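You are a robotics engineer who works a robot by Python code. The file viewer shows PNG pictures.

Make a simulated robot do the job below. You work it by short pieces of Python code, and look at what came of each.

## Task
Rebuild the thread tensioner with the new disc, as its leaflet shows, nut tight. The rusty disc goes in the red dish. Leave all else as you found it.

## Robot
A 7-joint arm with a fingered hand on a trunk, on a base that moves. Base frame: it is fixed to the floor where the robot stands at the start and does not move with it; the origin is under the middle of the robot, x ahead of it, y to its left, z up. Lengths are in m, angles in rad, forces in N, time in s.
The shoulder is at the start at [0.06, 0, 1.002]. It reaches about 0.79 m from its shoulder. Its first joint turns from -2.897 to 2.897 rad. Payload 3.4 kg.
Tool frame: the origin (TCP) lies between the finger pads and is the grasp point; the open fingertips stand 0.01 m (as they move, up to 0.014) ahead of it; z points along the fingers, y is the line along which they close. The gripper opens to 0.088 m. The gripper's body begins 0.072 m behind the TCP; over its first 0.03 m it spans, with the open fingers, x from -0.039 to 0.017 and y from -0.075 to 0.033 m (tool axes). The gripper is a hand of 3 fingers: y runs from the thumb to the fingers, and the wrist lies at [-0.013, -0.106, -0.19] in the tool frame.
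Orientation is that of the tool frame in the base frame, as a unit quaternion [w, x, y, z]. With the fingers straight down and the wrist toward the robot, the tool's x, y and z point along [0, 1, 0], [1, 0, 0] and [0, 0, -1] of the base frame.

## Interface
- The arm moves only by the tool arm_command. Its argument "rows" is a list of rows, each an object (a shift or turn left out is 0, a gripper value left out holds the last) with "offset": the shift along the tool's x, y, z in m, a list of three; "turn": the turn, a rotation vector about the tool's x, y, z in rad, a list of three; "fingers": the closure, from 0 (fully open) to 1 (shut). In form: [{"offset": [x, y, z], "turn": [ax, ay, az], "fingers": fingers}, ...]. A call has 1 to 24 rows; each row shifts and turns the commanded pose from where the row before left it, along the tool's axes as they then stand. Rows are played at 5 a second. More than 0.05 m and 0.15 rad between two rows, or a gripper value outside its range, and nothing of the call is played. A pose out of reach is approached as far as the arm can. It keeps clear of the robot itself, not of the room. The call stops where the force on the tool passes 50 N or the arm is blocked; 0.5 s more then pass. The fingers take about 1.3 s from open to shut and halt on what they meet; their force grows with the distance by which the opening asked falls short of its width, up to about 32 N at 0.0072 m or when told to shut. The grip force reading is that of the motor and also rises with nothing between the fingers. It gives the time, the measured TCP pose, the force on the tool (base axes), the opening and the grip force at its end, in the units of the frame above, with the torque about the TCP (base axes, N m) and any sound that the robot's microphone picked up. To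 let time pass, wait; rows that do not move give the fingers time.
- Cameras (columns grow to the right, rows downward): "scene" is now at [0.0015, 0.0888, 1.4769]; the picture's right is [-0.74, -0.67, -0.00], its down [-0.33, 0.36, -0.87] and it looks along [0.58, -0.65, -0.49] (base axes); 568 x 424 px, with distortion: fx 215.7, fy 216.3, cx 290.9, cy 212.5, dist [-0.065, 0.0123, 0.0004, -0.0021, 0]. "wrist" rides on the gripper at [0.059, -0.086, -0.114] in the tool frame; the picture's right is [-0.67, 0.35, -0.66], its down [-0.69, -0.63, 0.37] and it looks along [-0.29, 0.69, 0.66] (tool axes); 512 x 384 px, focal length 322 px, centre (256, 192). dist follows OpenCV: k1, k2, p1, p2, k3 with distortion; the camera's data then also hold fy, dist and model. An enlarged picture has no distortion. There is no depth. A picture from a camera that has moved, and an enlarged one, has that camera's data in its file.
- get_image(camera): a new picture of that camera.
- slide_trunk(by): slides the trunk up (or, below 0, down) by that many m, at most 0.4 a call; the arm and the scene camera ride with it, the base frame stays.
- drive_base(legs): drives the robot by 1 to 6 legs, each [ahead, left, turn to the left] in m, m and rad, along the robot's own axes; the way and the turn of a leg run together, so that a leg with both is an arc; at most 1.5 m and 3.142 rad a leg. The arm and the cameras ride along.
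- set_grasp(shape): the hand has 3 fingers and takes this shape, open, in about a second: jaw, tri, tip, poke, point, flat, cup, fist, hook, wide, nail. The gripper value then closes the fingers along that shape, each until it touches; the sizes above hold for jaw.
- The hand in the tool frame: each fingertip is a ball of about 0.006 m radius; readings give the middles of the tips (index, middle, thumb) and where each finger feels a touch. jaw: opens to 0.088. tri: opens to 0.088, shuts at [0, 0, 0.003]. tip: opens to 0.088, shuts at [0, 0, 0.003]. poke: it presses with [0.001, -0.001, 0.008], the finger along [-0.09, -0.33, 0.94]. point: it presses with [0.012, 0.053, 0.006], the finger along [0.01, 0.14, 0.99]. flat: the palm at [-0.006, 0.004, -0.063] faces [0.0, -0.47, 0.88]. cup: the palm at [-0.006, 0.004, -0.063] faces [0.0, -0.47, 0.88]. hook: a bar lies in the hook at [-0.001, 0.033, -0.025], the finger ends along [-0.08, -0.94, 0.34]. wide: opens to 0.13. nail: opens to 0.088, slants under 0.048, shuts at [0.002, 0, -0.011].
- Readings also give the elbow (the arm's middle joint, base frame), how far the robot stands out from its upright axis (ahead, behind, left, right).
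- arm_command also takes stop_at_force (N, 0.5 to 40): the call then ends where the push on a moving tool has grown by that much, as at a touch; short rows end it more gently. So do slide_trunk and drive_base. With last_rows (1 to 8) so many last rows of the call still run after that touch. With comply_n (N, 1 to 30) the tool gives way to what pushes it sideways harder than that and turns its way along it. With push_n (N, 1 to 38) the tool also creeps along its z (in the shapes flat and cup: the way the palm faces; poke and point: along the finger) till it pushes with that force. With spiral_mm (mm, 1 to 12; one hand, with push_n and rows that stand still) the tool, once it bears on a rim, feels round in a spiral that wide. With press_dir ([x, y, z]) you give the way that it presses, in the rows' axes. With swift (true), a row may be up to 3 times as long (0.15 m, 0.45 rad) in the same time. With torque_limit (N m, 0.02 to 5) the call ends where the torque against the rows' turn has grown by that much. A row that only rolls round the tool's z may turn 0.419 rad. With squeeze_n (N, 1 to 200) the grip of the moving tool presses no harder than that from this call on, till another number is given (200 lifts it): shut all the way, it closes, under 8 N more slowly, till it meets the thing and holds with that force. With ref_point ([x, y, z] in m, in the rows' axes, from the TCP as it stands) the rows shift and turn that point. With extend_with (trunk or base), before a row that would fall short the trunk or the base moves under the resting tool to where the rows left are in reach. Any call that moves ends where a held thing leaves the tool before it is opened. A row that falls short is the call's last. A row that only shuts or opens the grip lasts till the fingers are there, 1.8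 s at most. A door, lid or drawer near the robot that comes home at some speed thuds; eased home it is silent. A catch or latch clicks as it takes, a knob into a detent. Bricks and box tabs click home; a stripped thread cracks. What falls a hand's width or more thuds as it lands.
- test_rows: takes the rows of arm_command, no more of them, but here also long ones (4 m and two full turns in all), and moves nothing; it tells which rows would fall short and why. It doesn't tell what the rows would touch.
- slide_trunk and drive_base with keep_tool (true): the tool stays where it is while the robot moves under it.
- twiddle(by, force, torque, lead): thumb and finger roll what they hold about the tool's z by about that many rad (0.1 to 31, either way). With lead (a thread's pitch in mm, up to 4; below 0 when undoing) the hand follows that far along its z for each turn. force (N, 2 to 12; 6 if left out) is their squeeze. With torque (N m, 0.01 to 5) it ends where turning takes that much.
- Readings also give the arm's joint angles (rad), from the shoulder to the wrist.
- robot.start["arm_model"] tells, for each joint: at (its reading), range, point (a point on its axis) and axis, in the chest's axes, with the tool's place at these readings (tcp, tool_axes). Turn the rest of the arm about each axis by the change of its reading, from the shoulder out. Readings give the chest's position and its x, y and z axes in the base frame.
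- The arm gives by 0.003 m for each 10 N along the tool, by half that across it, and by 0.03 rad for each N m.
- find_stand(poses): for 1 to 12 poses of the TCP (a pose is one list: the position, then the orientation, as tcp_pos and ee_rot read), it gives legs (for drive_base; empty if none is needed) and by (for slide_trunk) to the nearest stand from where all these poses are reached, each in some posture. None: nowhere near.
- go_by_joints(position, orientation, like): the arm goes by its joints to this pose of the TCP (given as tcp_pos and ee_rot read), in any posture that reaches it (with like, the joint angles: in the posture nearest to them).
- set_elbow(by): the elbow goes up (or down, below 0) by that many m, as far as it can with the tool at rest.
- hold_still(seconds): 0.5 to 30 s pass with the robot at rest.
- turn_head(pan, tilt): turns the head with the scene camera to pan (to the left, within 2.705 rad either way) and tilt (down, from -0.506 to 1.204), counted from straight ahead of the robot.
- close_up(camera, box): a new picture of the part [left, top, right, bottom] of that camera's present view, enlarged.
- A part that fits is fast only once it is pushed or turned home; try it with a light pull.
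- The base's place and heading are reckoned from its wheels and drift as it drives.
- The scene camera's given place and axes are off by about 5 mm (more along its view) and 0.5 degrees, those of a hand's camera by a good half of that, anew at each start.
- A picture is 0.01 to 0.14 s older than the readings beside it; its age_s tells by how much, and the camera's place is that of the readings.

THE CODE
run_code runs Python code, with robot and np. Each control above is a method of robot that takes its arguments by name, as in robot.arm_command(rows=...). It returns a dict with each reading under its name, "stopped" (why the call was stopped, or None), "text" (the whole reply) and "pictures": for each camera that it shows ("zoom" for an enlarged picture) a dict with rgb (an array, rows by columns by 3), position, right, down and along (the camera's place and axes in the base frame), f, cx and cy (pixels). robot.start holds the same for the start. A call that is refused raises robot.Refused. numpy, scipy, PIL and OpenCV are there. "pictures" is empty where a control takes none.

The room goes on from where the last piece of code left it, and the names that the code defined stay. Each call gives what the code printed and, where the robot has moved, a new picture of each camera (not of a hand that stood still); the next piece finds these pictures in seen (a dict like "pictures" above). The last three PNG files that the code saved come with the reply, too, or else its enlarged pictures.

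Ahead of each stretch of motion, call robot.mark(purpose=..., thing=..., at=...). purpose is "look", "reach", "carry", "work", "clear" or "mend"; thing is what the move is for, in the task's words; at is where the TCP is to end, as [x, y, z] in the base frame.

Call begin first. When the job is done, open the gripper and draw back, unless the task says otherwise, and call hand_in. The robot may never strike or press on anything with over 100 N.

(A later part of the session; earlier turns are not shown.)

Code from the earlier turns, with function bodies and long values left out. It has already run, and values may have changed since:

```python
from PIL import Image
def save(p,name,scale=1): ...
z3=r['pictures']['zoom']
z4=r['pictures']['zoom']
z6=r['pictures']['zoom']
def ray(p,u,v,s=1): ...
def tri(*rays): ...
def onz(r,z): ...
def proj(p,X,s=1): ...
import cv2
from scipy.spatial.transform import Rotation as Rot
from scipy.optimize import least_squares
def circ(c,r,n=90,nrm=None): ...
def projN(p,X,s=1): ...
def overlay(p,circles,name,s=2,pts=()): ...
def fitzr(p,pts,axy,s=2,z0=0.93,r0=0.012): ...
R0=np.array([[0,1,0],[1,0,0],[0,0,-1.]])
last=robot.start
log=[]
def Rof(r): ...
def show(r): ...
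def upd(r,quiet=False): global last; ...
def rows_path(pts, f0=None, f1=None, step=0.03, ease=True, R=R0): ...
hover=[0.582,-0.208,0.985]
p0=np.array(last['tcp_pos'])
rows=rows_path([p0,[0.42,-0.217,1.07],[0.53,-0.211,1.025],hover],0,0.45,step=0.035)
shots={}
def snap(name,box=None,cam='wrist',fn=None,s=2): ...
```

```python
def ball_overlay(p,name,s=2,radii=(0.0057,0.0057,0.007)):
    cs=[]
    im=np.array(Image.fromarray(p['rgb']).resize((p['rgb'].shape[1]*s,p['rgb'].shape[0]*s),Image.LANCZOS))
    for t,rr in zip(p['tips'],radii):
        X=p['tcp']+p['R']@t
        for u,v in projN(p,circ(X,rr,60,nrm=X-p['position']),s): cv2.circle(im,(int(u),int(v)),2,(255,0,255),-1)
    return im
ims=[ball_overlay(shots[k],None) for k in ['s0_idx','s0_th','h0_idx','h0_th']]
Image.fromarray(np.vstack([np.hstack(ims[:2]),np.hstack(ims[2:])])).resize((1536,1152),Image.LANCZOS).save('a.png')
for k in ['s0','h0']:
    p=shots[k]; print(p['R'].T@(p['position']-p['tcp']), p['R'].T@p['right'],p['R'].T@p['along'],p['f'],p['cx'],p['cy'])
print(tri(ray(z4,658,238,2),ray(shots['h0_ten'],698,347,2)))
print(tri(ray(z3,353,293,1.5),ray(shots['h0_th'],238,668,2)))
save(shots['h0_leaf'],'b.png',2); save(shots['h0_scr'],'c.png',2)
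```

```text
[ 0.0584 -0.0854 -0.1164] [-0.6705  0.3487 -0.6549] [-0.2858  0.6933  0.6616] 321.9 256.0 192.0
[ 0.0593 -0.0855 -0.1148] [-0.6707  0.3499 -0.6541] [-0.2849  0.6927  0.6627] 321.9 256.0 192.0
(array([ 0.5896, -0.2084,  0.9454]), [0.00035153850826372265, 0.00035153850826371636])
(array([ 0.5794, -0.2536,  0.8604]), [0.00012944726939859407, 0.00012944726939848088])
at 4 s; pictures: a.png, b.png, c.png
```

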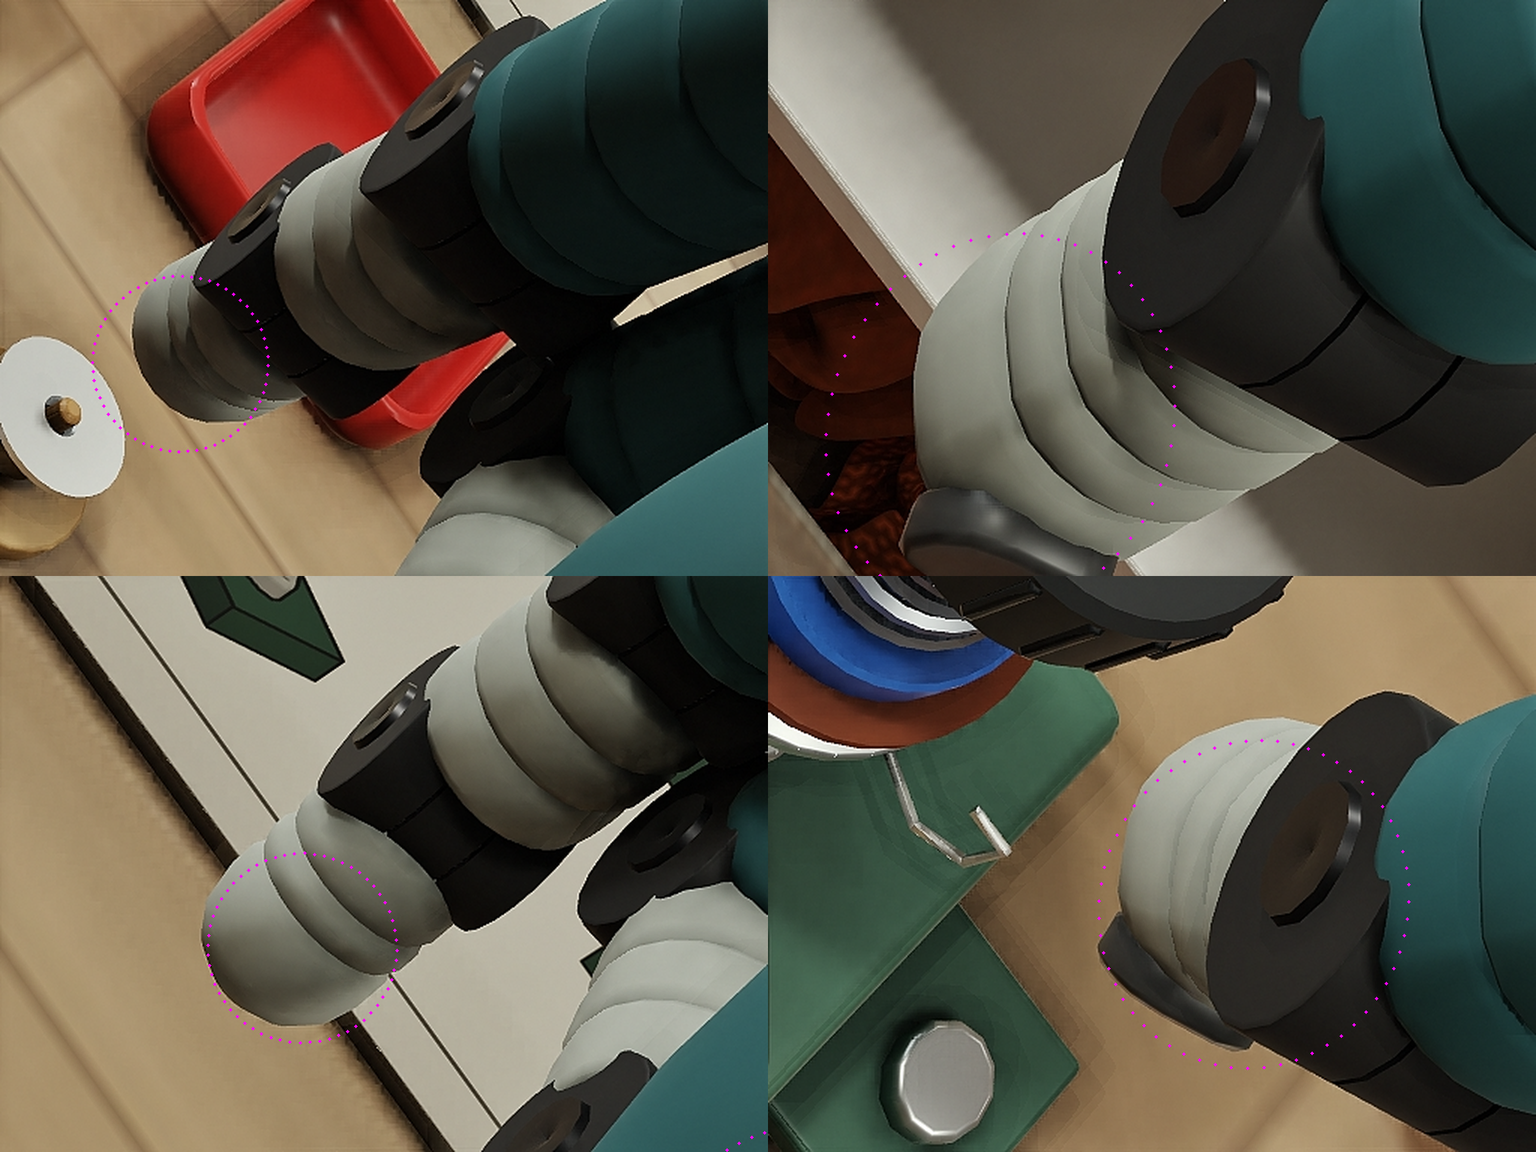

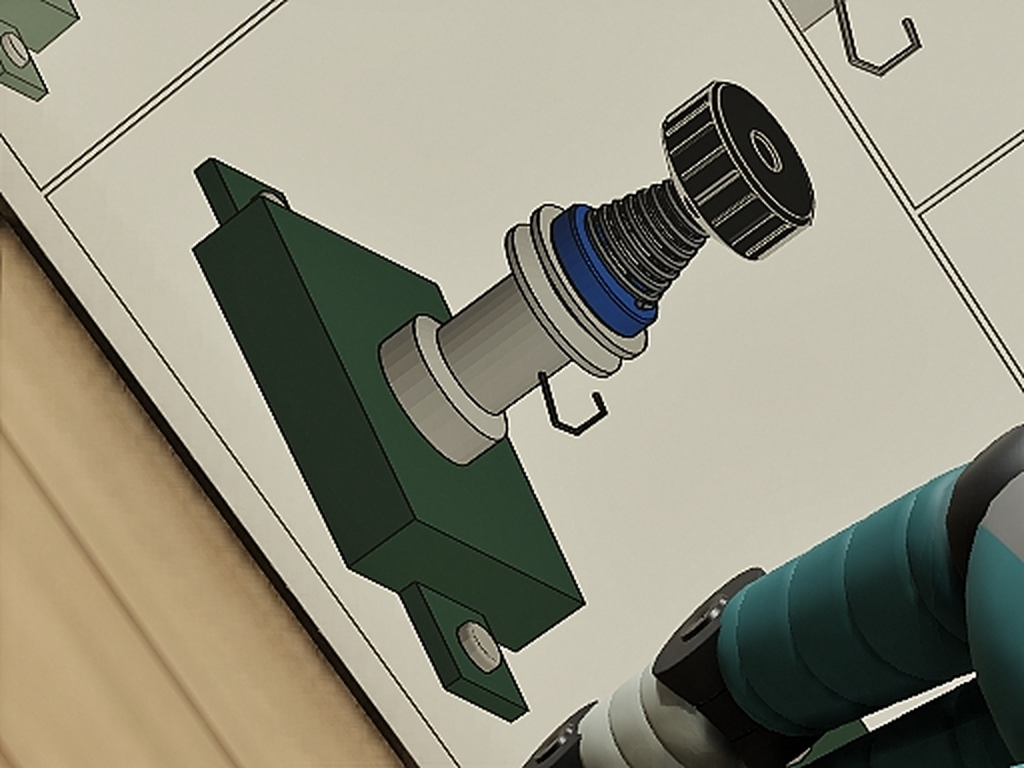

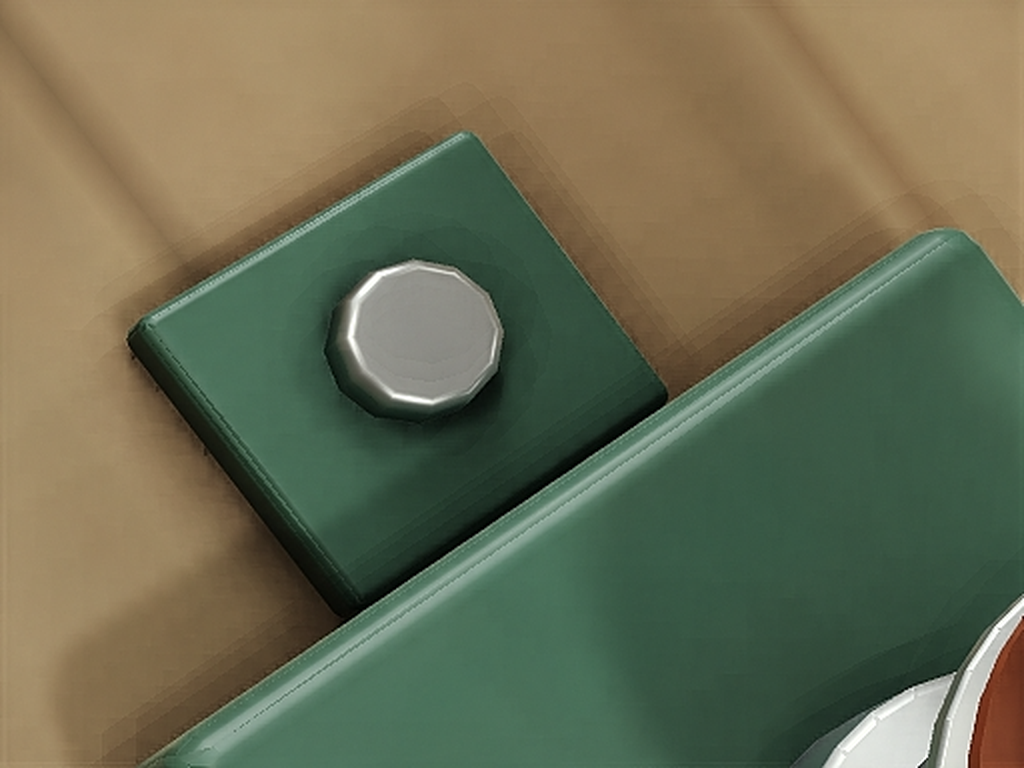

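```python
def gray(p): return cv2.cvtColor(p['rgb'],cv2.COLOR_RGB2GRAY)
def K(p): return np.array([[p['f'],0,p['cx']],[0,p['f'],p['cy']],[0,0,1]])
def Cm(p): return np.stack([p['right'],p['down'],p['along']],1)
def nrmc(p,uv,s=1):
    uv=(np.atleast_2d(uv)+0.5)/s-0.5
    return np.stack([(uv[:,0]-p['cx'])/p['f'],(uv[:,1]-p['cy'])/p['f']],1)
hl=shots['h0_leaf']
A=np.array([(63,191),(456,198),(305,389),(270,443),(130,217),(203,376)],float); B=np.array([(47,192),(919,213),(584,604),(513,722),(193,250),(352,568)],float)
Hn,_=cv2.findHomography(nrmc(z6,A,2),nrmc(hl,B,2))
snap('h0_leaf2',[110,0,480,200]); snap('h0_leaf3',[290,0,470,135]); snap('h0_leaf4',[120,0,300,135])
def match_H(pa,pb,Hn,n=150):
    H=K(pb)@Hn@np.linalg.inv(K(pa))
    ga=gray(pa); gb=cv2.warpPerspective(cv2.GaussianBlur(gray(pb),(0,0),0.7),H,ga.shape[::-1],flags=cv2.INTER_LINEAR|cv2.WARP_INVERSE_MAP)
    m=cv2.warpPerspective(np.full(ga.shape,255,np.uint8),H,ga.shape[::-1],flags=cv2.INTER_NEAREST|cv2.WARP_INVERSE_MAP); m=cv2.erode(m,np.ones((25,25)))
    c=cv2.goodFeaturesToTrack(ga,n,0.05,8,mask=m)
    out=[]
    for x,y in c[:,0].astype(int):
        if x<16 or y<16 or x>ga.shape[1]-17 or y>ga.shape[0]-17: continue
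        res=cv2.matchTemplate(gb[y-15:y+16,x-15:x+16],ga[y-9:y+10,x-9:x+10],cv2.TM_CCOEFF_NORMED)
        _,mx,_,(i,j)=cv2.minMaxLoc(res)
        if mx<0.85 or i in(0,12) or j in(0,12): continue
        dx=0.5*(res[j,i-1]-res[j,i+1])/(res[j,i-1]-2*mx+res[j,i+1]); dy=0.5*(res[j-1,i]-res[j+1,i])/(res[j-1,i]-2*mx+res[j+1,i])
        q=H@[x+i-6+dx,y+j-6+dy,1]; out.append(np.r_[nrmc(pa,[x,y])[0],nrmc(pb,q[:2]/q[2])[0]])
    return np.array(out)
M=match_H(z6,hl,Hn); Hn,inl=cv2.findHomography(M[:,:2],M[:,2:],cv2.RANSAC,0.0015); print(len(M),inl.sum())
Ms=[match_H(z6,shots[k],Hn) for k in['h0_leaf','h0_leaf3','h0_leaf4']]
M=np.vstack(Ms); Hn,inl=cv2.findHomography(M[:,:2],M[:,2:],cv2.RANSAC,0.0015); print(len(M),inl.sum()); ML=M[inl[:,0]>0]
ht=shots['h0_ten']
MT=np.array([np.r_[nrmc(z4,[658,238],2)[0],nrmc(ht,[698,347],2)[0]],
 np.r_[nrmc(z4,[64,292],2)[0],nrmc(shots['h0_scr'],[424,333],2)[0]],
 np.r_[nrmc(z3,[353.5,293],1.5)[0],nrmc(shots['h0_th'],[238,670],2)[0]],
 np.r_[nrmc(z4,[514,566],2)[0],nrmc(shots['h0_th'],[275,311],2)[0]],
 np.r_[nrmc(z4,[499,613],2)[0],nrmc(shots['h0_th'],[259,382],2)[0]],
 np.r_[nrmc(z4,[64,229],2)[0],nrmc(shots['h0_scr'],[470,132],2)[0]]])
def solve(x,Mx):
    Ca=Cm(z6)@Rot.from_rotvec(x[:3]).as_matrix()@Rot.from_rotvec(x[3:6]).as_matrix(); Cb=Cm(ht)@Rot.from_rotvec(x[:3]).as_matrix()@Rot.from_rotvec(x[6:9]).as_matrix()
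    oa=z6['position']+x[9:12]; ob=ht['position']
    da=np.c_[Mx[:,:2],np.ones(len(Mx))]@Ca.T; db=np.c_[Mx[:,2:],np.ones(len(Mx))]@Cb.T
    da/=np.linalg.norm(da,axis=1)[:,None]; db/=np.linalg.norm(db,axis=1)[:,None]
    n=np.cross(da,db); n/=np.linalg.norm(n,axis=1)[:,None]
    e=n@(ob-oa)
    X=np.array([tri((oa,a),(ob,b))[0] for a,b in zip(da,db)])
    return e,X,Cb
def res(x):
    e,X,_=solve(x,ML); e2,X2,_=solve(x,MT)
    Xc=X-X.mean(0); nn=np.linalg.svd(Xc,full_matrices=False)[2][2]; nn*=np.sign(nn[2])
    mid=(X2[1]+X2[2])/2
    return np.r_[e/0.0004,Xc@nn/0.001,e2/0.0002,(X2[1,2]-X2[2,2])/0.0004,(mid-X2[0])[:2]/0.0004,x[:3]/0.005,x[3:9]/0.001,x[9:]/0.001]
o=least_squares(res,np.zeros(12),loss='soft_l1',x_scale=0.001); print(o.x, np.std(o.fun))
print(solve(np.zeros(12),MT)[1]); print(solve(o.x,MT)[:2]); xcal=o.x
```

```text
32 23
104 99
[-0.0032 -0.0026 -0.0012 -0.0008  0.0005 -0.0003  0.0006 -0.0006  0.0002
 -0.0001 -0.     -0.0007] 0.39821964444960295
[[ 0.5896 -0.2084  0.9454]
 [ 0.6018 -0.1636  0.8615]
 [ 0.5793 -0.2537  0.8607]
 [ 0.5814 -0.228   0.9014]
 [ 0.5802 -0.2315  0.8952]
 [ 0.6149 -0.1574  0.8588]]
(array([ 0.0003, -0.0001, -0.0004,  0.0002, -0.    ,  0.0001]), array([[ 0.5912, -0.2096,  0.9412],
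       [ 0.6027, -0.164 ,  0.8566],
       [ 0.5795, -0.255 ,  0.8567],
       [ 0.582 , -0.2291,  0.8973],
       [ 0.5808, -0.2327,  0.8912],
       [ 0.6161, -0.1578,  0.8537]]))
at 4 s; pictures: 027_zoom.png, 028_zoom.png, 029_zoom.png
```

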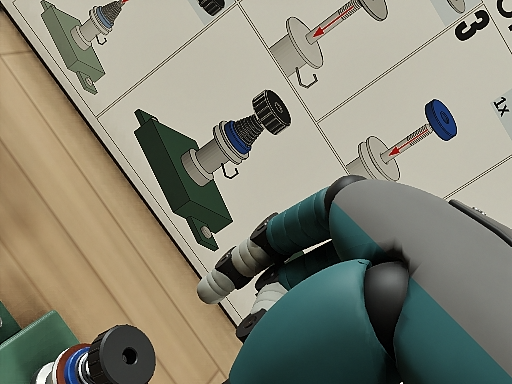

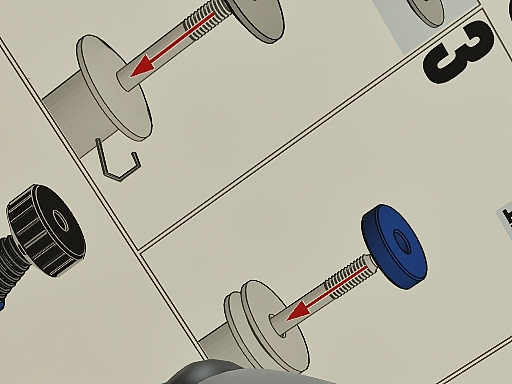

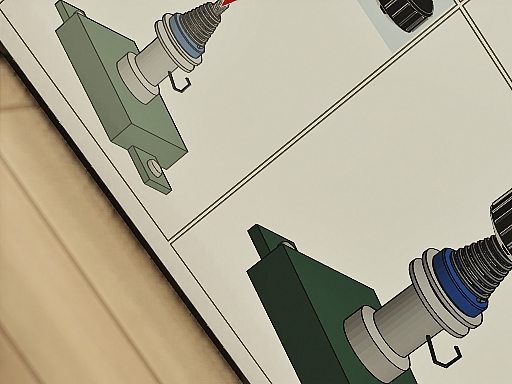

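```python
h=shots['h0']
CT=h['R'].T@Cm(h)@Rot.from_rotvec(xcal[:3]).as_matrix()
U,_,Vt=np.linalg.svd(CT); CT=U@Vt
cT0=h['R'].T@(h['position']-h['tcp'])
sil={'h0_idx':(0,[(270,475),(278,430),(305,385),(283,525),(310,567),(360,596),(405,600),(440,594)]),
     'h0_th':(2,[(468,410),(472,350),(497,280),(540,235),(600,205),(670,188)]),
     's0_idx':(0,[(u*4/3,v*4/3) for u,v in[(132,330),(137,300),(137,362),(155,398),(190,418),(225,422)]]),
     's0_th':(2,[((u-768)*4/3,v*4/3) for u,v in[(914,390),(920,335),(945,295),(918,450)]])}
def resb(x):
    out=[]
    for k,(i,pts) in sil.items():
        p=shots[k]; n=nrmc(p,np.array(pts,float),2); d=np.c_[n,np.ones(len(n))]@CT.T; d/=np.linalg.norm(d,axis=1)[:,None]
        out+=list((np.linalg.norm(np.cross(p['tips'][i]-(cT0+x[:3]),d),axis=1)-x[3+(i==2)])/0.0003)
    return np.r_[out,x[:3]/0.003]
o=least_squares(resb,[0,0,0,0.006,0.0065],x_scale=0.001); print(o.x,o.fun.round(1)); print(cT0)
def fixp(p,tcp=None,R=None,cT=None):
    q=dict(p); tcp=p['tcp'] if tcp is None else np.array(tcp); R=p['R'] if R is None else R; cT=cTg if cT is None else cT
    C=R@CT; q.update(position=tcp+R@cT,right=C[:,0],down=C[:,1],along=C[:,2]); return q
cTg=cT0.copy()
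q=fixp(ht); ax=onz(ray(q,698,347,2),0.9412); print(ax)
print('nut top in',fitzr(q,[(503,340),(525,230),(620,145),(530,470),(600,550),(700,572),(800,535)],ax))
print('nut top out',fitzr(q,[(482,340),(505,225),(590,137),(515,480),(590,565),(690,592),(882,380),(850,250)],ax))
print('nut bottom',fitzr(q,[(398,380),(415,275),(465,208),(425,490),(475,570),(545,610)],ax))
print('rust top',fitzr(q,[(385,258),(260,300),(195,400),(183,500),(220,610),(300,680),(400,702),(520,650)],ax,z0=.9))
print('rust bottom',fitzr(q,[(180,430),(174,500),(205,600),(290,682),(380,709)],ax,z0=.9))
print('lower top',fitzr(q,[(165,385),(146,490),(175,610),(260,693),(340,714)],ax,z0=.9))
print('blue bottom',fitzr(q,[(232,470),(255,380),(250,560),(310,630),(390,659)],ax,z0=.9))
print('blue top',fitzr(q,[(390,286),(300,335),(258,450),(290,570),(360,635),(440,648),(510,618)],ax,z0=.9))
print('spring base',fitzr(q,[(385,318),(325,375),(304,450),(330,535),(385,588),(450,604)],ax,z0=.91))
print('hole',fitzr(q,[(690,284),(643,340),(665,395),(705,412),(754,355),(735,302)],ax,z0=.94,r0=.004))
```

```text
[-0.0005 -0.0012 -0.0002  0.0061  0.0062] [ 1.4  0.6 -0.4  1.6  2.1  1.7  0.9  0.4  1.2  1.2  1.4  0.8  0.   0.4
 -1.3 -0.6 -1.7 -1.2 -1.8 -2.  -1.6 -1.  -1.6 -0.9 -0.2 -0.4 -0.1]
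[ 0.0593 -0.0855 -0.1148]
[ 0.5911 -0.2096  0.9412]
nut top in (array([0.9402, 0.0129]), np.float64(0.0005165270790991796))
nut top out (array([0.9402, 0.0141]), np.float64(0.000410665371978371))
nut bottom (array([0.9307, 0.0141]), np.float64(0.00031710534351551446))
rust top (array([0.9036, 0.0148]), np.float64(0.00018245789596058395))
rust bottom (array([0.903, 0.015]), np.float64(0.00017612623572374302))
lower top (array([0.8981, 0.0148]), np.float64(0.00022317786678357175))
blue bottom (array([0.9049, 0.0121]), np.float64(0.0002707691019486168))
blue top (array([0.908 , 0.0119]), np.float64(0.00021709817197885714))
spring base (array([0.9104, 0.0096]), np.float64(9.571509204879015e-05))
hole (array([0.9413, 0.0039]), np.float64(0.00010127282915778617))
at 4 s; pictures: none, as the robot has not moved
```

```python
cmd=np.array(last['tcp_pos'])   # running sum of commanded shifts, anchored at the hover reading
fing=0.45
def go(pts,f1=None,step=0.03,ease=True,quiet=False,hold=0,**kw):
    global cmd,fing
    pts=[cmd]+[np.array(p,float) for p in pts]
    rows=rows_path(pts,fing if f1 is not None else None,f1,step=step,ease=ease)
    rows+= [{'offset':[0,0,0]}]*hold
    r=robot.arm_command(rows=rows,**kw); upd(r,True)
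    if f1 is not None: fing=f1
    cmd=pts[-1].copy() if not r['stopped'] else np.array(r['tcp_pos'])
    brief(r); return r
def brief(r):
    skip=('joint angles','elbow','trunk travel','robot x','stands out','chest','head pan','shape')
    print('\n'.join(l for l in r['text'].split('\n') if not l.startswith(skip))); print('cmd',cmd,'stopped',r['stopped'])
tgt=[0.5903,-0.2098,0.938]
robot.mark(purpose='reach',thing='nut',at=tgt)
go([[0.5895,-0.2098,0.963],tgt],f1=0.52,step=0.015)
snap('g0',[190,200,300,300],fn='a.png')
p=shots['g0']; print(p['R'].T@(p['position']-p['tcp']))
```

```text
clock: 5.8
tcp_pos: [0.5902, -0.2096, 0.9379]
ee_rot: [0.001, 0.707, 0.707, 0.0]
force: [0.0, -0.2, -1.1]
moment: [0.01, -0.01, 0.0]
gripper_width: 0.0424
grip_force: 0.1
fingertips: [[0.0005, 0.0265, 0.0032], [-0.0074, -0.0032, -0.0399], [-0.0003, -0.0269, 0.0016]]
joints allow a turn about the tool's z of: [1.745, -0.873]
cmd [ 0.5903 -0.2098  0.938 ] stopped None
[ 0.0601 -0.0865 -0.1163]
at 6 s; pictures: scene, wrist, a.png
```

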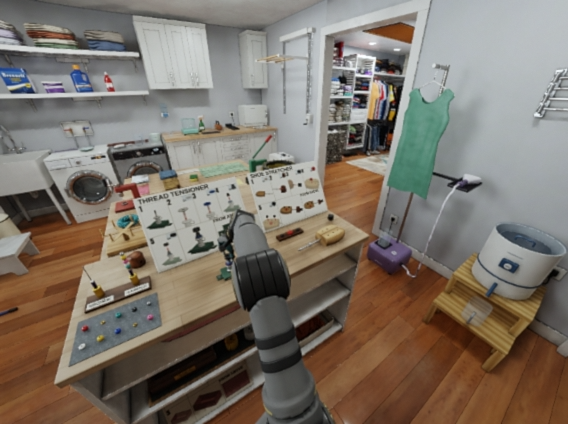

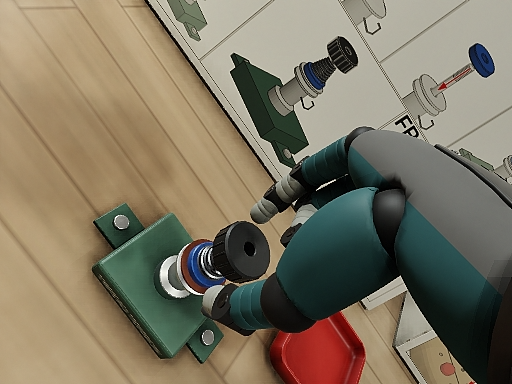

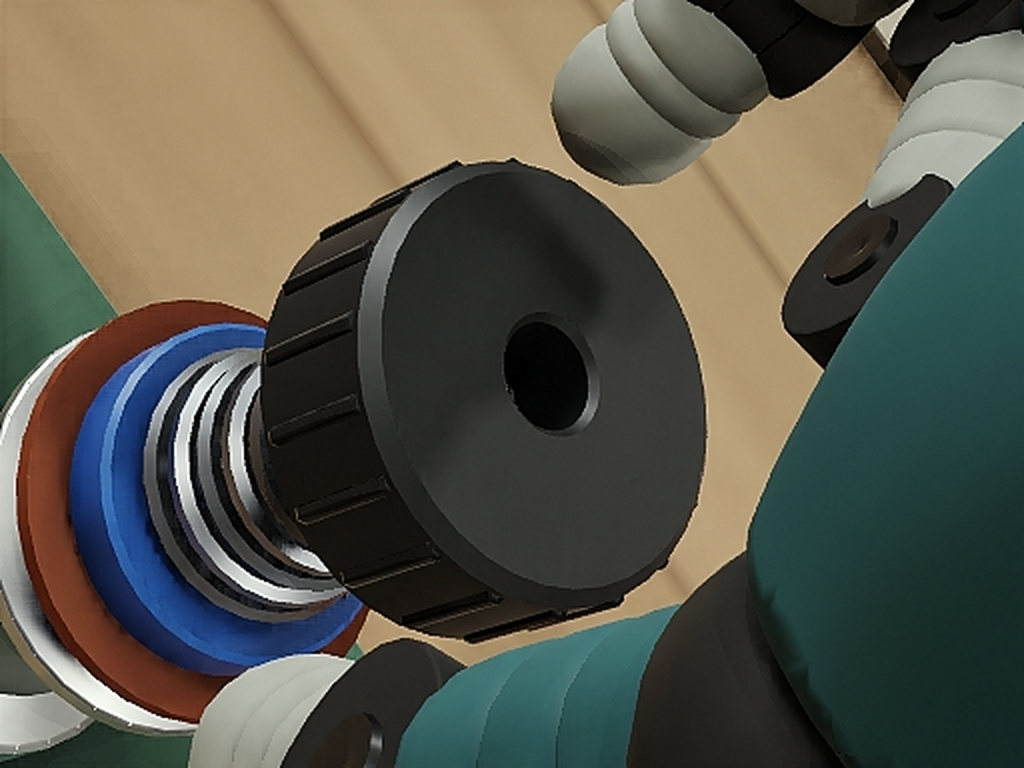

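```python
cTg=cT0+np.array([-0.0005,-0.001,-0.0002])
def toolcam(p):
    # camera expressed in a frame at the TCP with base-like axes (x ahead, y left, z up)
    return fixp(p,tcp=[0,0,0],R=p['R'])
def fitstack(p,groups,x0,s=2,verbose=True):
    # groups: (dz, radius, pts); radius 0 = centre point
    def f(x):
        out=[]
        for dz,r,pts in groups:
            for u,v in pts:
                P=onz(ray(p,u,v,s),x[2]+dz)[:2]-x[:2]
                out+= list(P) if r==0 else [np.linalg.norm(P)-r]
        return np.array(out)/0.0002
    o=least_squares(f,x0,x_scale=0.001)
    if verbose: print('fit',o.x,'rms mm',(np.std(o.fun)*0.2).round(3))
    return o.x
G_h=[(0,0,[(698,347)]),(-0.001,0.0141,[(482,340),(505,225),(590,137),(515,480),(590,565),(690,592),(882,380),(850,250)]),(-0.0376,0.0148,[(385,258),(260,300),(195,400),(183,500),(220,610),(300,680),(400,702),(520,650)])]
a=fitstack(toolcam(ht),G_h,[0,0,-0.04]); print(a+ht['tcp'])
g=shots['g0']
G_g=[(0,0,[(552,373)]),(-0.001,0.0141,[(358,330),(372,240),(412,185),(385,450),(450,555),(540,607),(706,420),(680,300)]),(-0.0376,0.0148,[(190,300),(90,340),(35,430),(28,520),(60,620),(130,690),(190,716)])]
b=fitstack(toolcam(g),G_g,[0,0,0]); print(b,b+g['tcp'])
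print(tri(ray(fixp(ht),698,347,2),ray(fixp(g),552,373,2)))
```

```text
fit [ 0.0083 -0.0006 -0.0438] rms mm 0.141
[ 0.5902 -0.2103  0.9411]
fit [ 0.     -0.0006  0.003 ] rms mm 0.203
[ 0.     -0.0006  0.003 ] [ 0.5902 -0.2102  0.9409]
(array([ 0.5909, -0.2107,  0.94  ]), [4.9851676993775195e-05, 4.985167699379461e-05])
at 6 s; pictures: none, as the robot has not moved
```

```python
robot.mark(purpose='work',thing='nut',at=[0.5903,-0.2098,0.944])
r=upd(robot.twiddle(by=-31,lead=-1.0,force=7),True); brief(r)
snap('t1',[190,200,300,300],fn='a.png')
```

```text
clock: 70.3
tcp_pos: [0.5912, -0.2087, 0.9409]
ee_rot: [-0.004, 0.501, 0.865, 0.0]
force: [-0.3, 0.5, 0.0]
mean force: [0.08, 0.08, -0.12]
moment: [-0.01, 0.0, -0.02]
gripper_width: 0.0288
grip_force: 0.0
fingertips: [[0.0, 0.0207, 0.0042], [-0.0074, -0.0032, -0.0399], [0.0004, -0.0219, 0.0026]]
fingers rolled: -6.807
strokes: 7
cmd [ 0.5903 -0.2098  0.938 ] stopped None
at 70 s; pictures: scene, wrist, a.png
```

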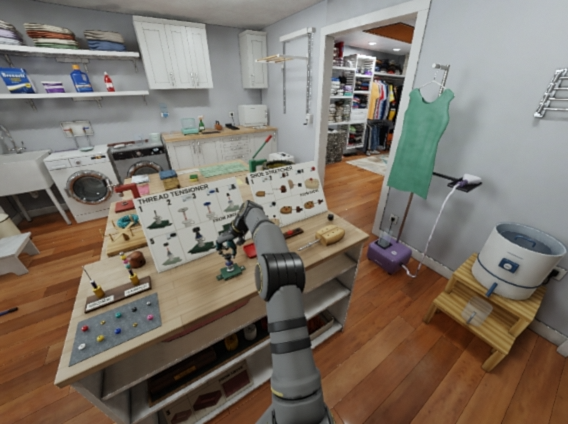

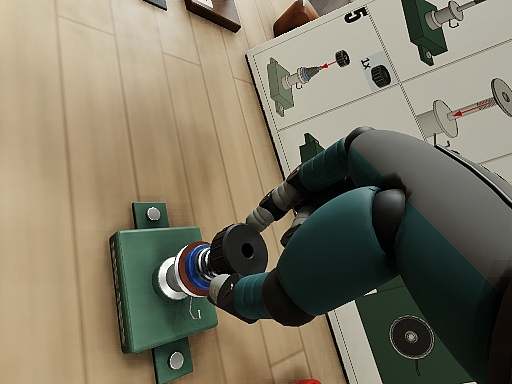

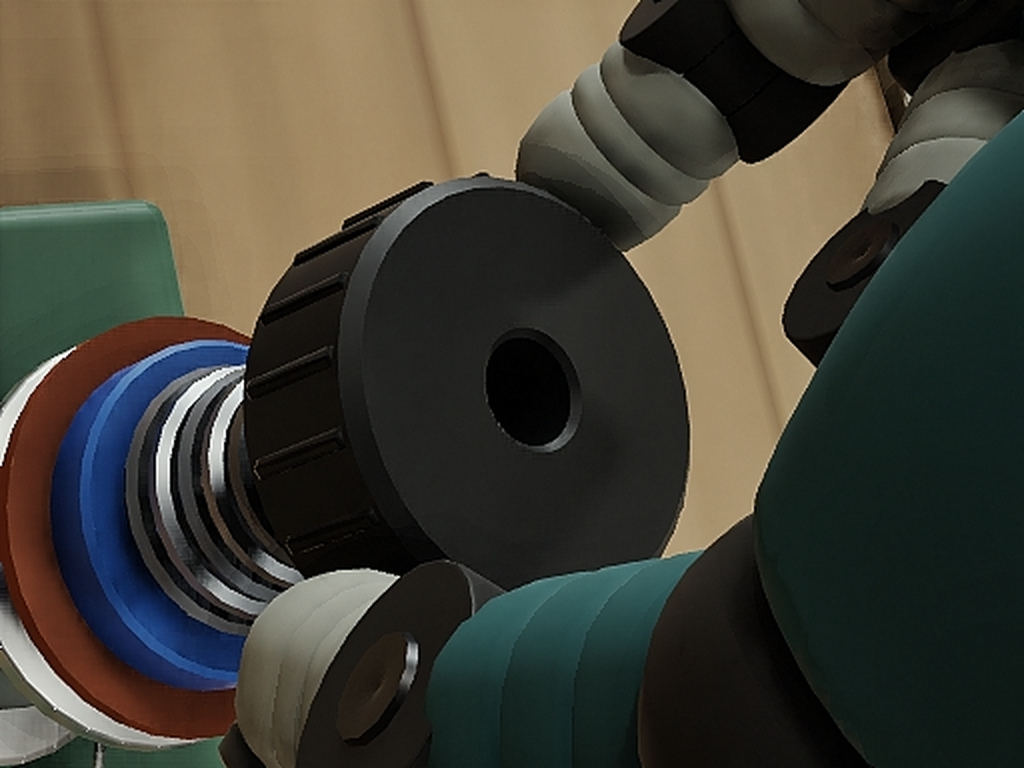

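```python
print(r['text']); print([k for k in r]); 
t=shots['t1']; tc=toolcam(t)
a=fitstack(tc,[(0,0,[(534,390)]),(-0.001,0.0141,[(339,345),(352,260),(395,200),(365,465),(410,545),(689,420),(665,315)])],[0,0,0]); print(a+t['tcp'])
print('rust',fitzr(tc,[(175,317),(80,352),(20,440),(8,520),(40,635),(110,710),(190,738)],a,z0=-.04))
print(t['R'].T@(t['position']-t['tcp']))
```

```text
clock: 70.3
tcp_pos: [0.5912, -0.2087, 0.9409]
ee_rot: [-0.004, 0.501, 0.865, 0.0]
force: [-0.3, 0.5, 0.0]
mean force: [0.08, 0.08, -0.12]
moment: [-0.01, 0.0, -0.02]
gripper_width: 0.0288
grip_force: 0.0
shape: tip
fingertips: [[0.0, 0.0207, 0.0042], [-0.0074, -0.0032, -0.0399], [0.0004, -0.0219, 0.0026]]
joint angles: [0.677, 0.82, 0.255, 0.955, 0.415, 1.084, -1.194]
elbow: [0.2296, -0.1279, 1.1556]
trunk travel left (down, up): [-0.475, 0.115]
robot x, y, heading: [0.0012, -0.0014, -0.001]
stands out: [0.631, 0.245, 0.237, 0.331]
chest position: [-0.0004, -0.0004, 1.003]
chest axes: [[1.0, 0.0, 0.0], [0.0, 1.0, 0.0], [0.0, 0.0, 1.0]]
head pan, tilt: [-0.836, 0.511]
fingers rolled: -6.807
strokes: 7
['stopped', 'text', 'clock', 'tcp_pos', 'ee_rot', 'force', 'mean force', 'moment', 'gripper_width', 'grip_force', 'shape', 'fingertips', 'joint angles', 'elbow', 'trunk travel left (down, up)', 'robot x, y, heading', 'stands out', 'chest position', 'chest axes', 'head pan, tilt', 'fingers rolled', 'strokes', 'pictures']
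fit [ 0.0014 -0.0008 -0.0001] rms mm 0.199
[ 0.5926 -0.2095  0.9408]
rust (array([-0.04 ,  0.015]), np.float64(0.0006396995116991315))
[ 0.0599 -0.0856 -0.1151]
at 70 s; pictures: none, as the robot has not moved
```

```python
from scipy.ndimage import map_coordinates, gaussian_filter
def snapedge(p,c,r,angs,w=3.0,nrm=None,sig=0.7):
    im=gaussian_filter(p['rgb'].astype(float),(sig,sig,0))
    def cp(rr):
        P=np.stack([rr*np.cos(angs),rr*np.sin(angs),0*angs],1)
        if nrm is not None: P=Rot.align_vectors([nrm/np.linalg.norm(nrm)],[[0,0,1]])[0].apply(P)
        return P+c
    uv=projN(p,cp(r)); n=projN(p,cp(r*1.02))-uv; n/=np.linalg.norm(n,axis=1)[:,None]
    ts=np.arange(-w,w+.01,0.25); out=[]
    for a,b in zip(uv,n):
        Q=a+ts[:,None]*b
        if Q.min()<1 or Q[:,0].max()>im.shape[1]-2 or Q[:,1].max()>im.shape[0]-2: continue
        prof=np.stack([map_coordinates(im[:,:,k],[Q[:,1],Q[:,0]],order=1) for k in range(3)],1)
        gr=np.linalg.norm(np.gradient(prof,axis=0),axis=1); i=np.argmax(gr)
        if 0<i<len(ts)-1: out.append(Q[i])
    return np.array(out)
def dark_ellipse(p,uv,thr,s=2):
    g=gaussian_filter(gray(p).astype(float),0.7); from scipy.ndimage import label
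    L,_=label(g<thr); m=(L==L[int(uv[1]/s),int(uv[0]/s)]).astype(np.uint8)
    c=max(cv2.findContours(m,cv2.RETR_EXTERNAL,cv2.CHAIN_APPROX_NONE)[0],key=len); return cv2.fitEllipse(c)
def rustmask(p):
    im=p['rgb'].astype(float); return (im[...,0]>1.9*im[...,1])&(im[...,0]>55)
ims=[]
for k,hc,rp in [('g0',(552,373),G_g[2][2]),('t1',(534,390),[(175,317),(80,352),(20,440),(8,520),(40,635),(110,710),(190,738)])]:
    p=toolcam(shots[k]); m=rustmask(p).astype(np.uint8)
    m=cv2.morphologyEx(m,cv2.MORPH_OPEN,np.ones((3,3)))
    pts=np.argwhere(m)[:,::-1].astype(np.int32); hull=cv2.convexHull(pts)[:,0].astype(float)
    hull=hull[(hull[:,0]<105)&(hull[:,0]>1)]
    f=lambda x:[(np.linalg.norm(onz(ray(p,u,v),x[2])[:2]-x[:2])-0.0149)/1e-4 for u,v in hull]
    o=least_squares(f,[0,0,-.035],x_scale=.001,loss='soft_l1'); c=o.x
    oo,d=ray(p,*hc,2); tt=((c[:2]-oo[:2])@d[:2])/(d[:2]@d[:2]); top=oo+tt*d
    print(k,len(hull),c,np.std(o.fun),top,top[2]-c[2])
    # same with shift-only comparison
    print('  pix',proj(p,c,2),hc)
```

```text
g0 32 [-0.     -0.0006 -0.0359] 1.0601443949150247 [-0.     -0.0006  0.003 ] 0.03883751552162888
  pix [203.8176 506.3286] (552, 373)
t1 26 [-0.0005 -0.001  -0.038 ] 0.9814508894029926 [-0.0005 -0.0011  0.0018] 0.03973645618703237
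  pix [186.1458 522.2668] (534, 390)
at 70 s; pictures: none, as the robot has not moved
```

```python
r=upd(robot.twiddle(by=-31,lead=-1.0,force=7),True); brief(r)
snap('t2',[190,200,300,300],fn='a.png')
```

```text
clock: 133.9
tcp_pos: [0.5907, -0.2088, 0.9427]
ee_rot: [-0.001, 0.578, 0.816, -0.004]
force: [0.2, 0.0, 0.4]
mean force: [0.0, 0.15, -0.06]
moment: [0.01, 0.0, 0.02]
gripper_width: 0.0341
grip_force: 0.0
fingertips: [[0.0001, 0.0222, 0.0031], [-0.0074, -0.0032, -0.0399], [0.0004, -0.0225, 0.0019]]
fingers rolled: -6.109
strokes: 6
cmd [ 0.5903 -0.2098  0.938 ] stopped None
at 134 s; pictures: scene, wrist, a.png
```

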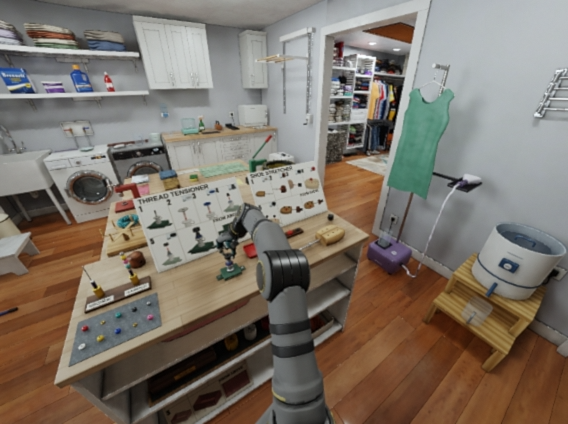

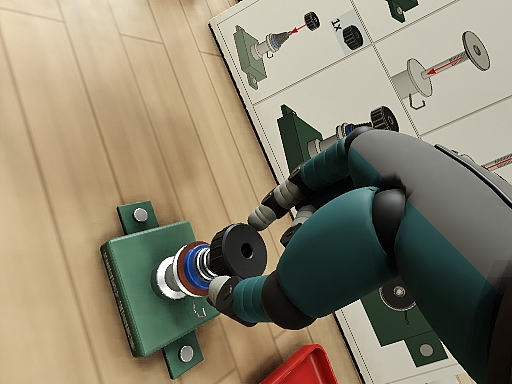

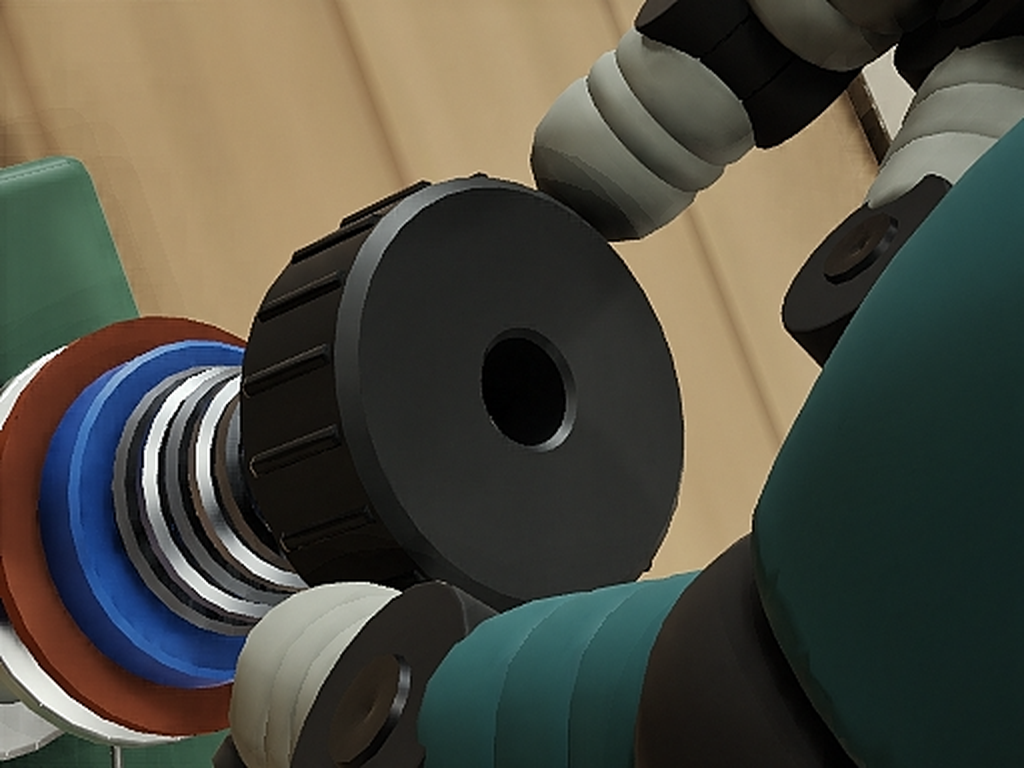

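```python
tot=6.807+6.109
r=upd(robot.twiddle(by=-31,lead=-1.0,force=7),True); brief(r); tot-=r['fingers rolled']; print(tot)
snap('t3',[190,200,300,300],fn='a.png')
```

```text
clock: 200.2
tcp_pos: [0.5912, -0.2079, 0.9454]
ee_rot: [0.003, 0.509, 0.861, 0.001]
force: [0.4, 0.3, -0.1]
mean force: [0.0, 0.3, -0.38]
moment: [-0.03, 0.0, -0.06]
gripper_width: 0.0362
grip_force: 0.0
fingertips: [[0.0001, 0.0247, 0.0027], [-0.0084, -0.0024, -0.0403], [-0.0001, -0.0236, 0.0024]]
fingers rolled: -6.458
strokes: 6
cmd [ 0.5903 -0.2098  0.938 ] stopped None
19.374000000000002
at 200 s; pictures: scene, wrist, a.png
```

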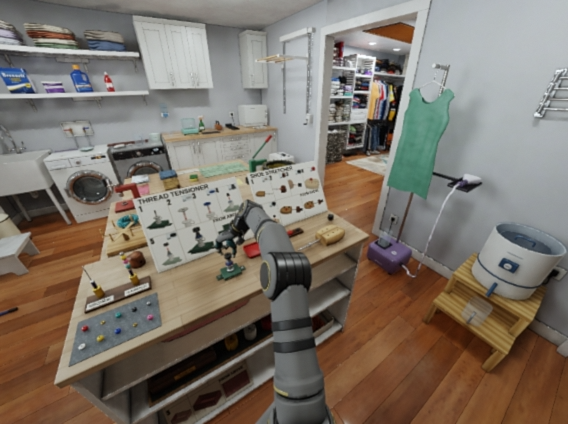

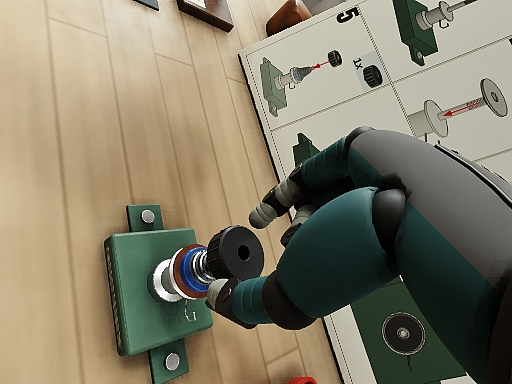

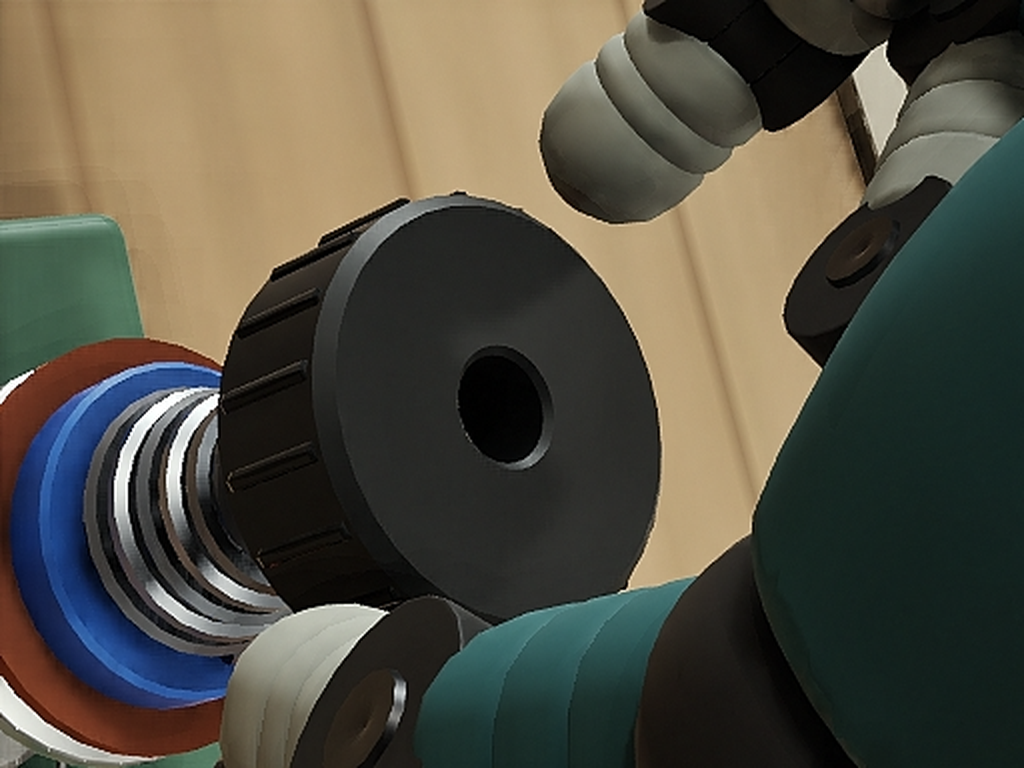

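```python
def rustfit(p,umax=105,r=0.0149):
    m=rustmask(p).astype(np.uint8); m=cv2.morphologyEx(m,cv2.MORPH_OPEN,np.ones((3,3)))
    pts=np.argwhere(m)[:,::-1].astype(np.int32); hull=cv2.convexHull(pts)[:,0].astype(float)
    hull=hull[(hull[:,0]<umax)&(hull[:,0]>1)&(hull[:,1]<p['rgb'].shape[0]-2)]
    f=lambda x:[(np.linalg.norm(onz(ray(p,u,v),x[2])[:2]-x[:2])-r)/1e-4 for u,v in hull]
    o=least_squares(f,[0,0,-.035],x_scale=.001,loss='soft_l1'); return o.x,len(hull),np.std(o.fun)
def on_axis(p,uv,c,s=2):
    oo,d=ray(p,*uv,s); tt=((c[:2]-oo[:2])@d[:2])/(d[:2]@d[:2]); return oo+tt*d
for k,hc in [('g0',(552,373)),('t1',(534,390)),('t2',(529,389)),('t3',(505,408))]:
    p=toolcam(shots[k]); c,n,sd=rustfit(p,95); top=on_axis(p,hc,c); print(k,c,n,sd,top,top[2]-c[2],'world',c+p['tcp'],'via post',on_axis(fixp(shots[k]),hc,np.array([0.5902,-0.2103,0])))
```

```text
g0 [ 0.0001 -0.0007 -0.0361] 30 0.9577775187450293 [ 0.0001 -0.0007  0.0028] 0.03892466444041693 world [ 0.5903 -0.2103  0.9018] via post [ 0.5902 -0.2103  0.9408]
t1 [-0.0003 -0.001  -0.0384] 24 0.6747171222928027 [-0.0003 -0.0011  0.0015] 0.03990896950273649 world [ 0.5909 -0.2097  0.9025] via post [ 0.5902 -0.2097  0.9432]
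t2 [-0.0003 -0.0009 -0.0398] 22 1.0374631939435062 [-0.0003 -0.0009  0.001 ] 0.04075935790150322 world [ 0.5904 -0.2097  0.9029] via post [ 0.5904 -0.2097  0.9437]
t3 [-0.0015 -0.0014 -0.041 ] 20 1.1505956321060509 [-0.0015 -0.0013 -0.0002] 0.04080130890914703 world [ 0.5897 -0.2093  0.9044] via post [ 0.5903 -0.2093  0.9445]
at 200 s; pictures: none, as the robot has not moved
```

```python
def Ryaw(a): return Rot.from_euler('z',a).as_matrix()@R0
def sync():
    global cmd,Rc,fing
    cmd=np.array(last['tcp_pos']); Rc=Rof(last)
def yawof(R): return np.arctan2(R[1,1],R[0,1])
def mkrows(pts,R1=None,f1=None,step=0.03,ease=True,f0=None,fspan=(0,1)):
    P=np.array([cmd]+[np.array(p,float) for p in pts])
    seg=np.linalg.norm(np.diff(P,axis=0),axis=1); S=np.r_[0,np.cumsum(seg)]; L=S[-1]
    rv=np.zeros(3) if R1 is None else Rot.from_matrix(Rc.T@R1).as_rotvec()
    n=int(min(24,max(1,np.ceil(max(L/step,np.linalg.norm(rv)/0.12)*(1.3 if ease else 1)-1e-9))))
    t=np.arange(n+1)/n; s=(0.4*t+0.6*(3*t**2-2*t**3)) if ease else t
    Q=np.stack([np.interp(s*L,S,P[:,i]) for i in range(3)],1)
    rows=[]
    f0=fing if f0 is None else f0
    for i in range(n):
        Ri=Rc@Rot.from_rotvec(rv*s[i]).as_matrix()
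        row={'offset':(Ri.T@(Q[i+1]-Q[i])).tolist(),'turn':(rv*(s[i+1]-s[i])).tolist()}
        if f1 is not None: row['fingers']=float(f0+(f1-f0)*np.clip((t[i+1]-fspan[0])/(fspan[1]-fspan[0]),0,1))
        rows.append(row)
    return rows
def go(pts,R1=None,f1=None,step=0.03,ease=True,hold=0,f0=None,fspan=(0,1),**kw):
    global cmd,fing,Rc
    rows=mkrows(pts,R1,f1,step,ease,f0,fspan)+[{'offset':[0,0,0]}]*hold
    r=upd(robot.arm_command(rows=rows,**kw),True)
    if f1 is not None: fing=f1
    if r['stopped']: sync()
    else:
        cmd=np.array(pts[-1],float)
        if R1 is not None: Rc=R1
    brief(r); return r
sync(); print(np.degrees(yawof(Rc)))
go([cmd+[-0.0009,-0.0012,-0.0035]])
r=upd(robot.twiddle(by=-31,lead=-0.8,force=7),True); brief(r); tot-=r['fingers rolled']; print(tot)
snap('t4',[170,200,280,300],fn='a.png')
```

```text
28.81969627286005
clock: 200.8
tcp_pos: [0.5917, -0.2088, 0.9425]
ee_rot: [0.003, 0.509, 0.861, 0.001]
force: [0.0, -0.8, 0.3]
moment: [0.01, -0.02, 0.0]
gripper_width: 0.0362
grip_force: 0.0
fingertips: [[0.0001, 0.0247, 0.0027], [-0.0084, -0.0024, -0.0403], [-0.0001, -0.0236, 0.0024]]
joints allow a turn about the tool's z of: [2.269, -0.349]
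cmd [ 0.5903 -0.2091  0.9419] stopped None
clock: 266.3
tcp_pos: [0.5924, -0.2095, 0.9442]
ee_rot: [0.004, 0.513, 0.858, 0.001]
force: [-0.5, -0.5, -0.6]
mean force: [0.08, 0.12, 0.0]
moment: [-0.04, 0.0, -0.01]
gripper_width: 0.0302
grip_force: 0.0
fingertips: [[0.0004, 0.0234, 0.0036], [-0.0071, -0.0031, -0.0396], [-0.0004, -0.023, 0.0024]]
fingers rolled: -6.283
strokes: 6
cmd [ 0.5903 -0.2091  0.9419] stopped None
25.657000000000004
at 266 s; pictures: scene, wrist, a.png
```

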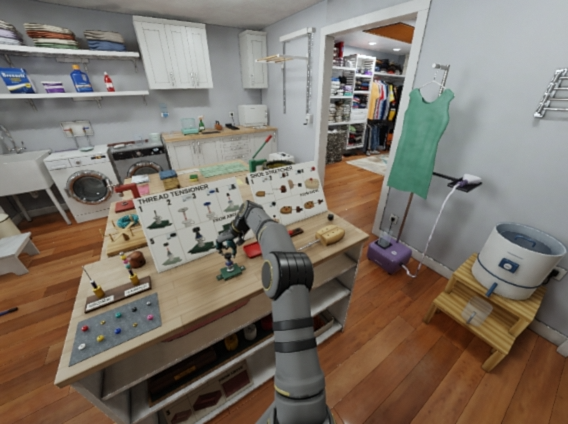

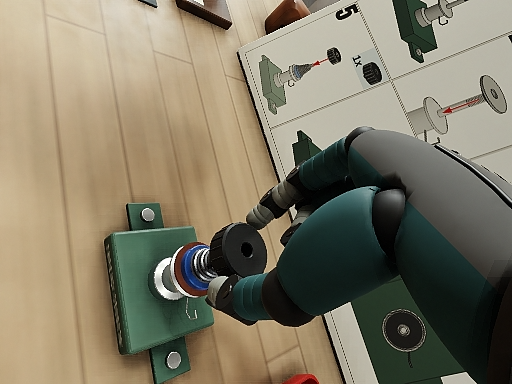

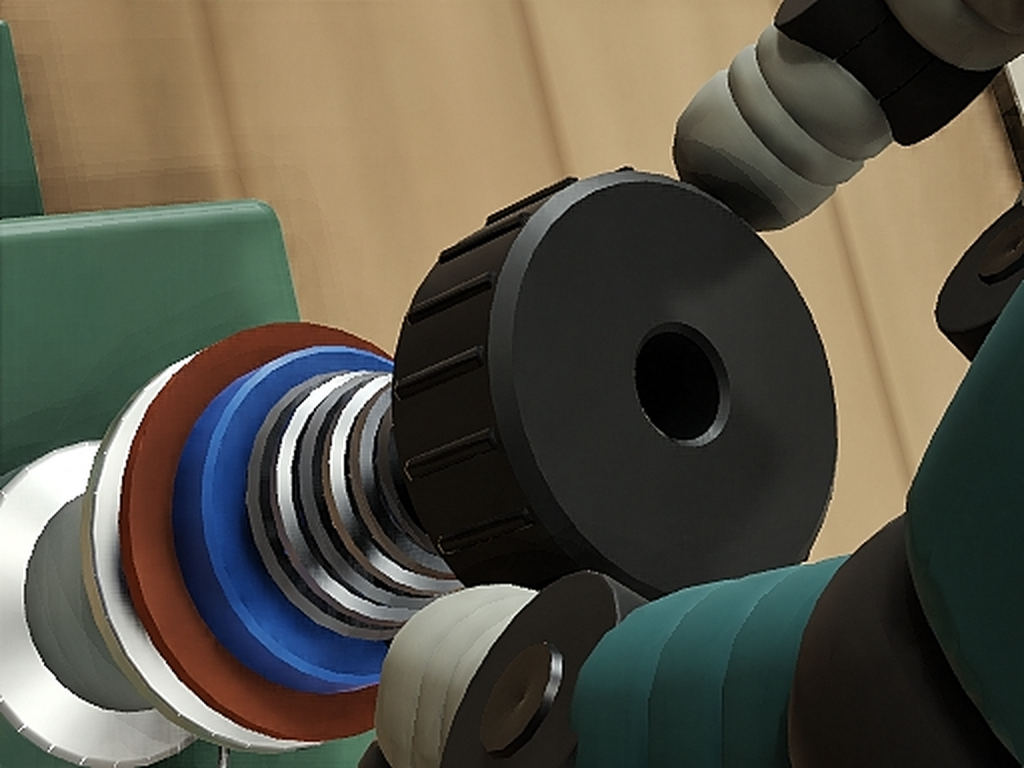

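```python
p=toolcam(shots['t4']); c,n,sd=rustfit(p,170); top=on_axis(p,(683,384),c); print(c,n,sd,top,top[2]-c[2],c+p['tcp'])
r=upd(robot.twiddle(by=-31,lead=-0.8,force=7),True); brief(r); tot-=r['fingers rolled']; print(tot)
snap('t5',[170,200,280,300],fn='a.png')
```

```text
[-0.0011 -0.0005 -0.0402] 31 1.023303165979344 [-0.0011 -0.0005  0.0022] 0.04237364033945143 [ 0.5913 -0.21    0.904 ]
clock: 287.3
tcp_pos: [0.5908, -0.209, 0.9489]
ee_rot: [-0.001, 0.513, 0.859, 0.001]
force: [0.4, 0.7, 0.6]
moment: [-0.02, 0.0, 0.01]
gripper_width: 0.0214
grip_force: 7.2
fingertips: [[-0.0001, 0.016, 0.0037], [-0.0073, -0.0024, -0.0498], [-0.0002, -0.0185, 0.0017]]
touch: [[0.0009, 0.0133, 0.0031], -, [0.0001, -0.0141, 0.0019]]
fingers rolled: -2.094
strokes: 2
stopped: it has come off its thread and is still held
cmd [ 0.5903 -0.2091  0.9419] stopped it has come off its thread and is still held
27.751000000000005
at 287 s; pictures: scene, wrist, a.png
```

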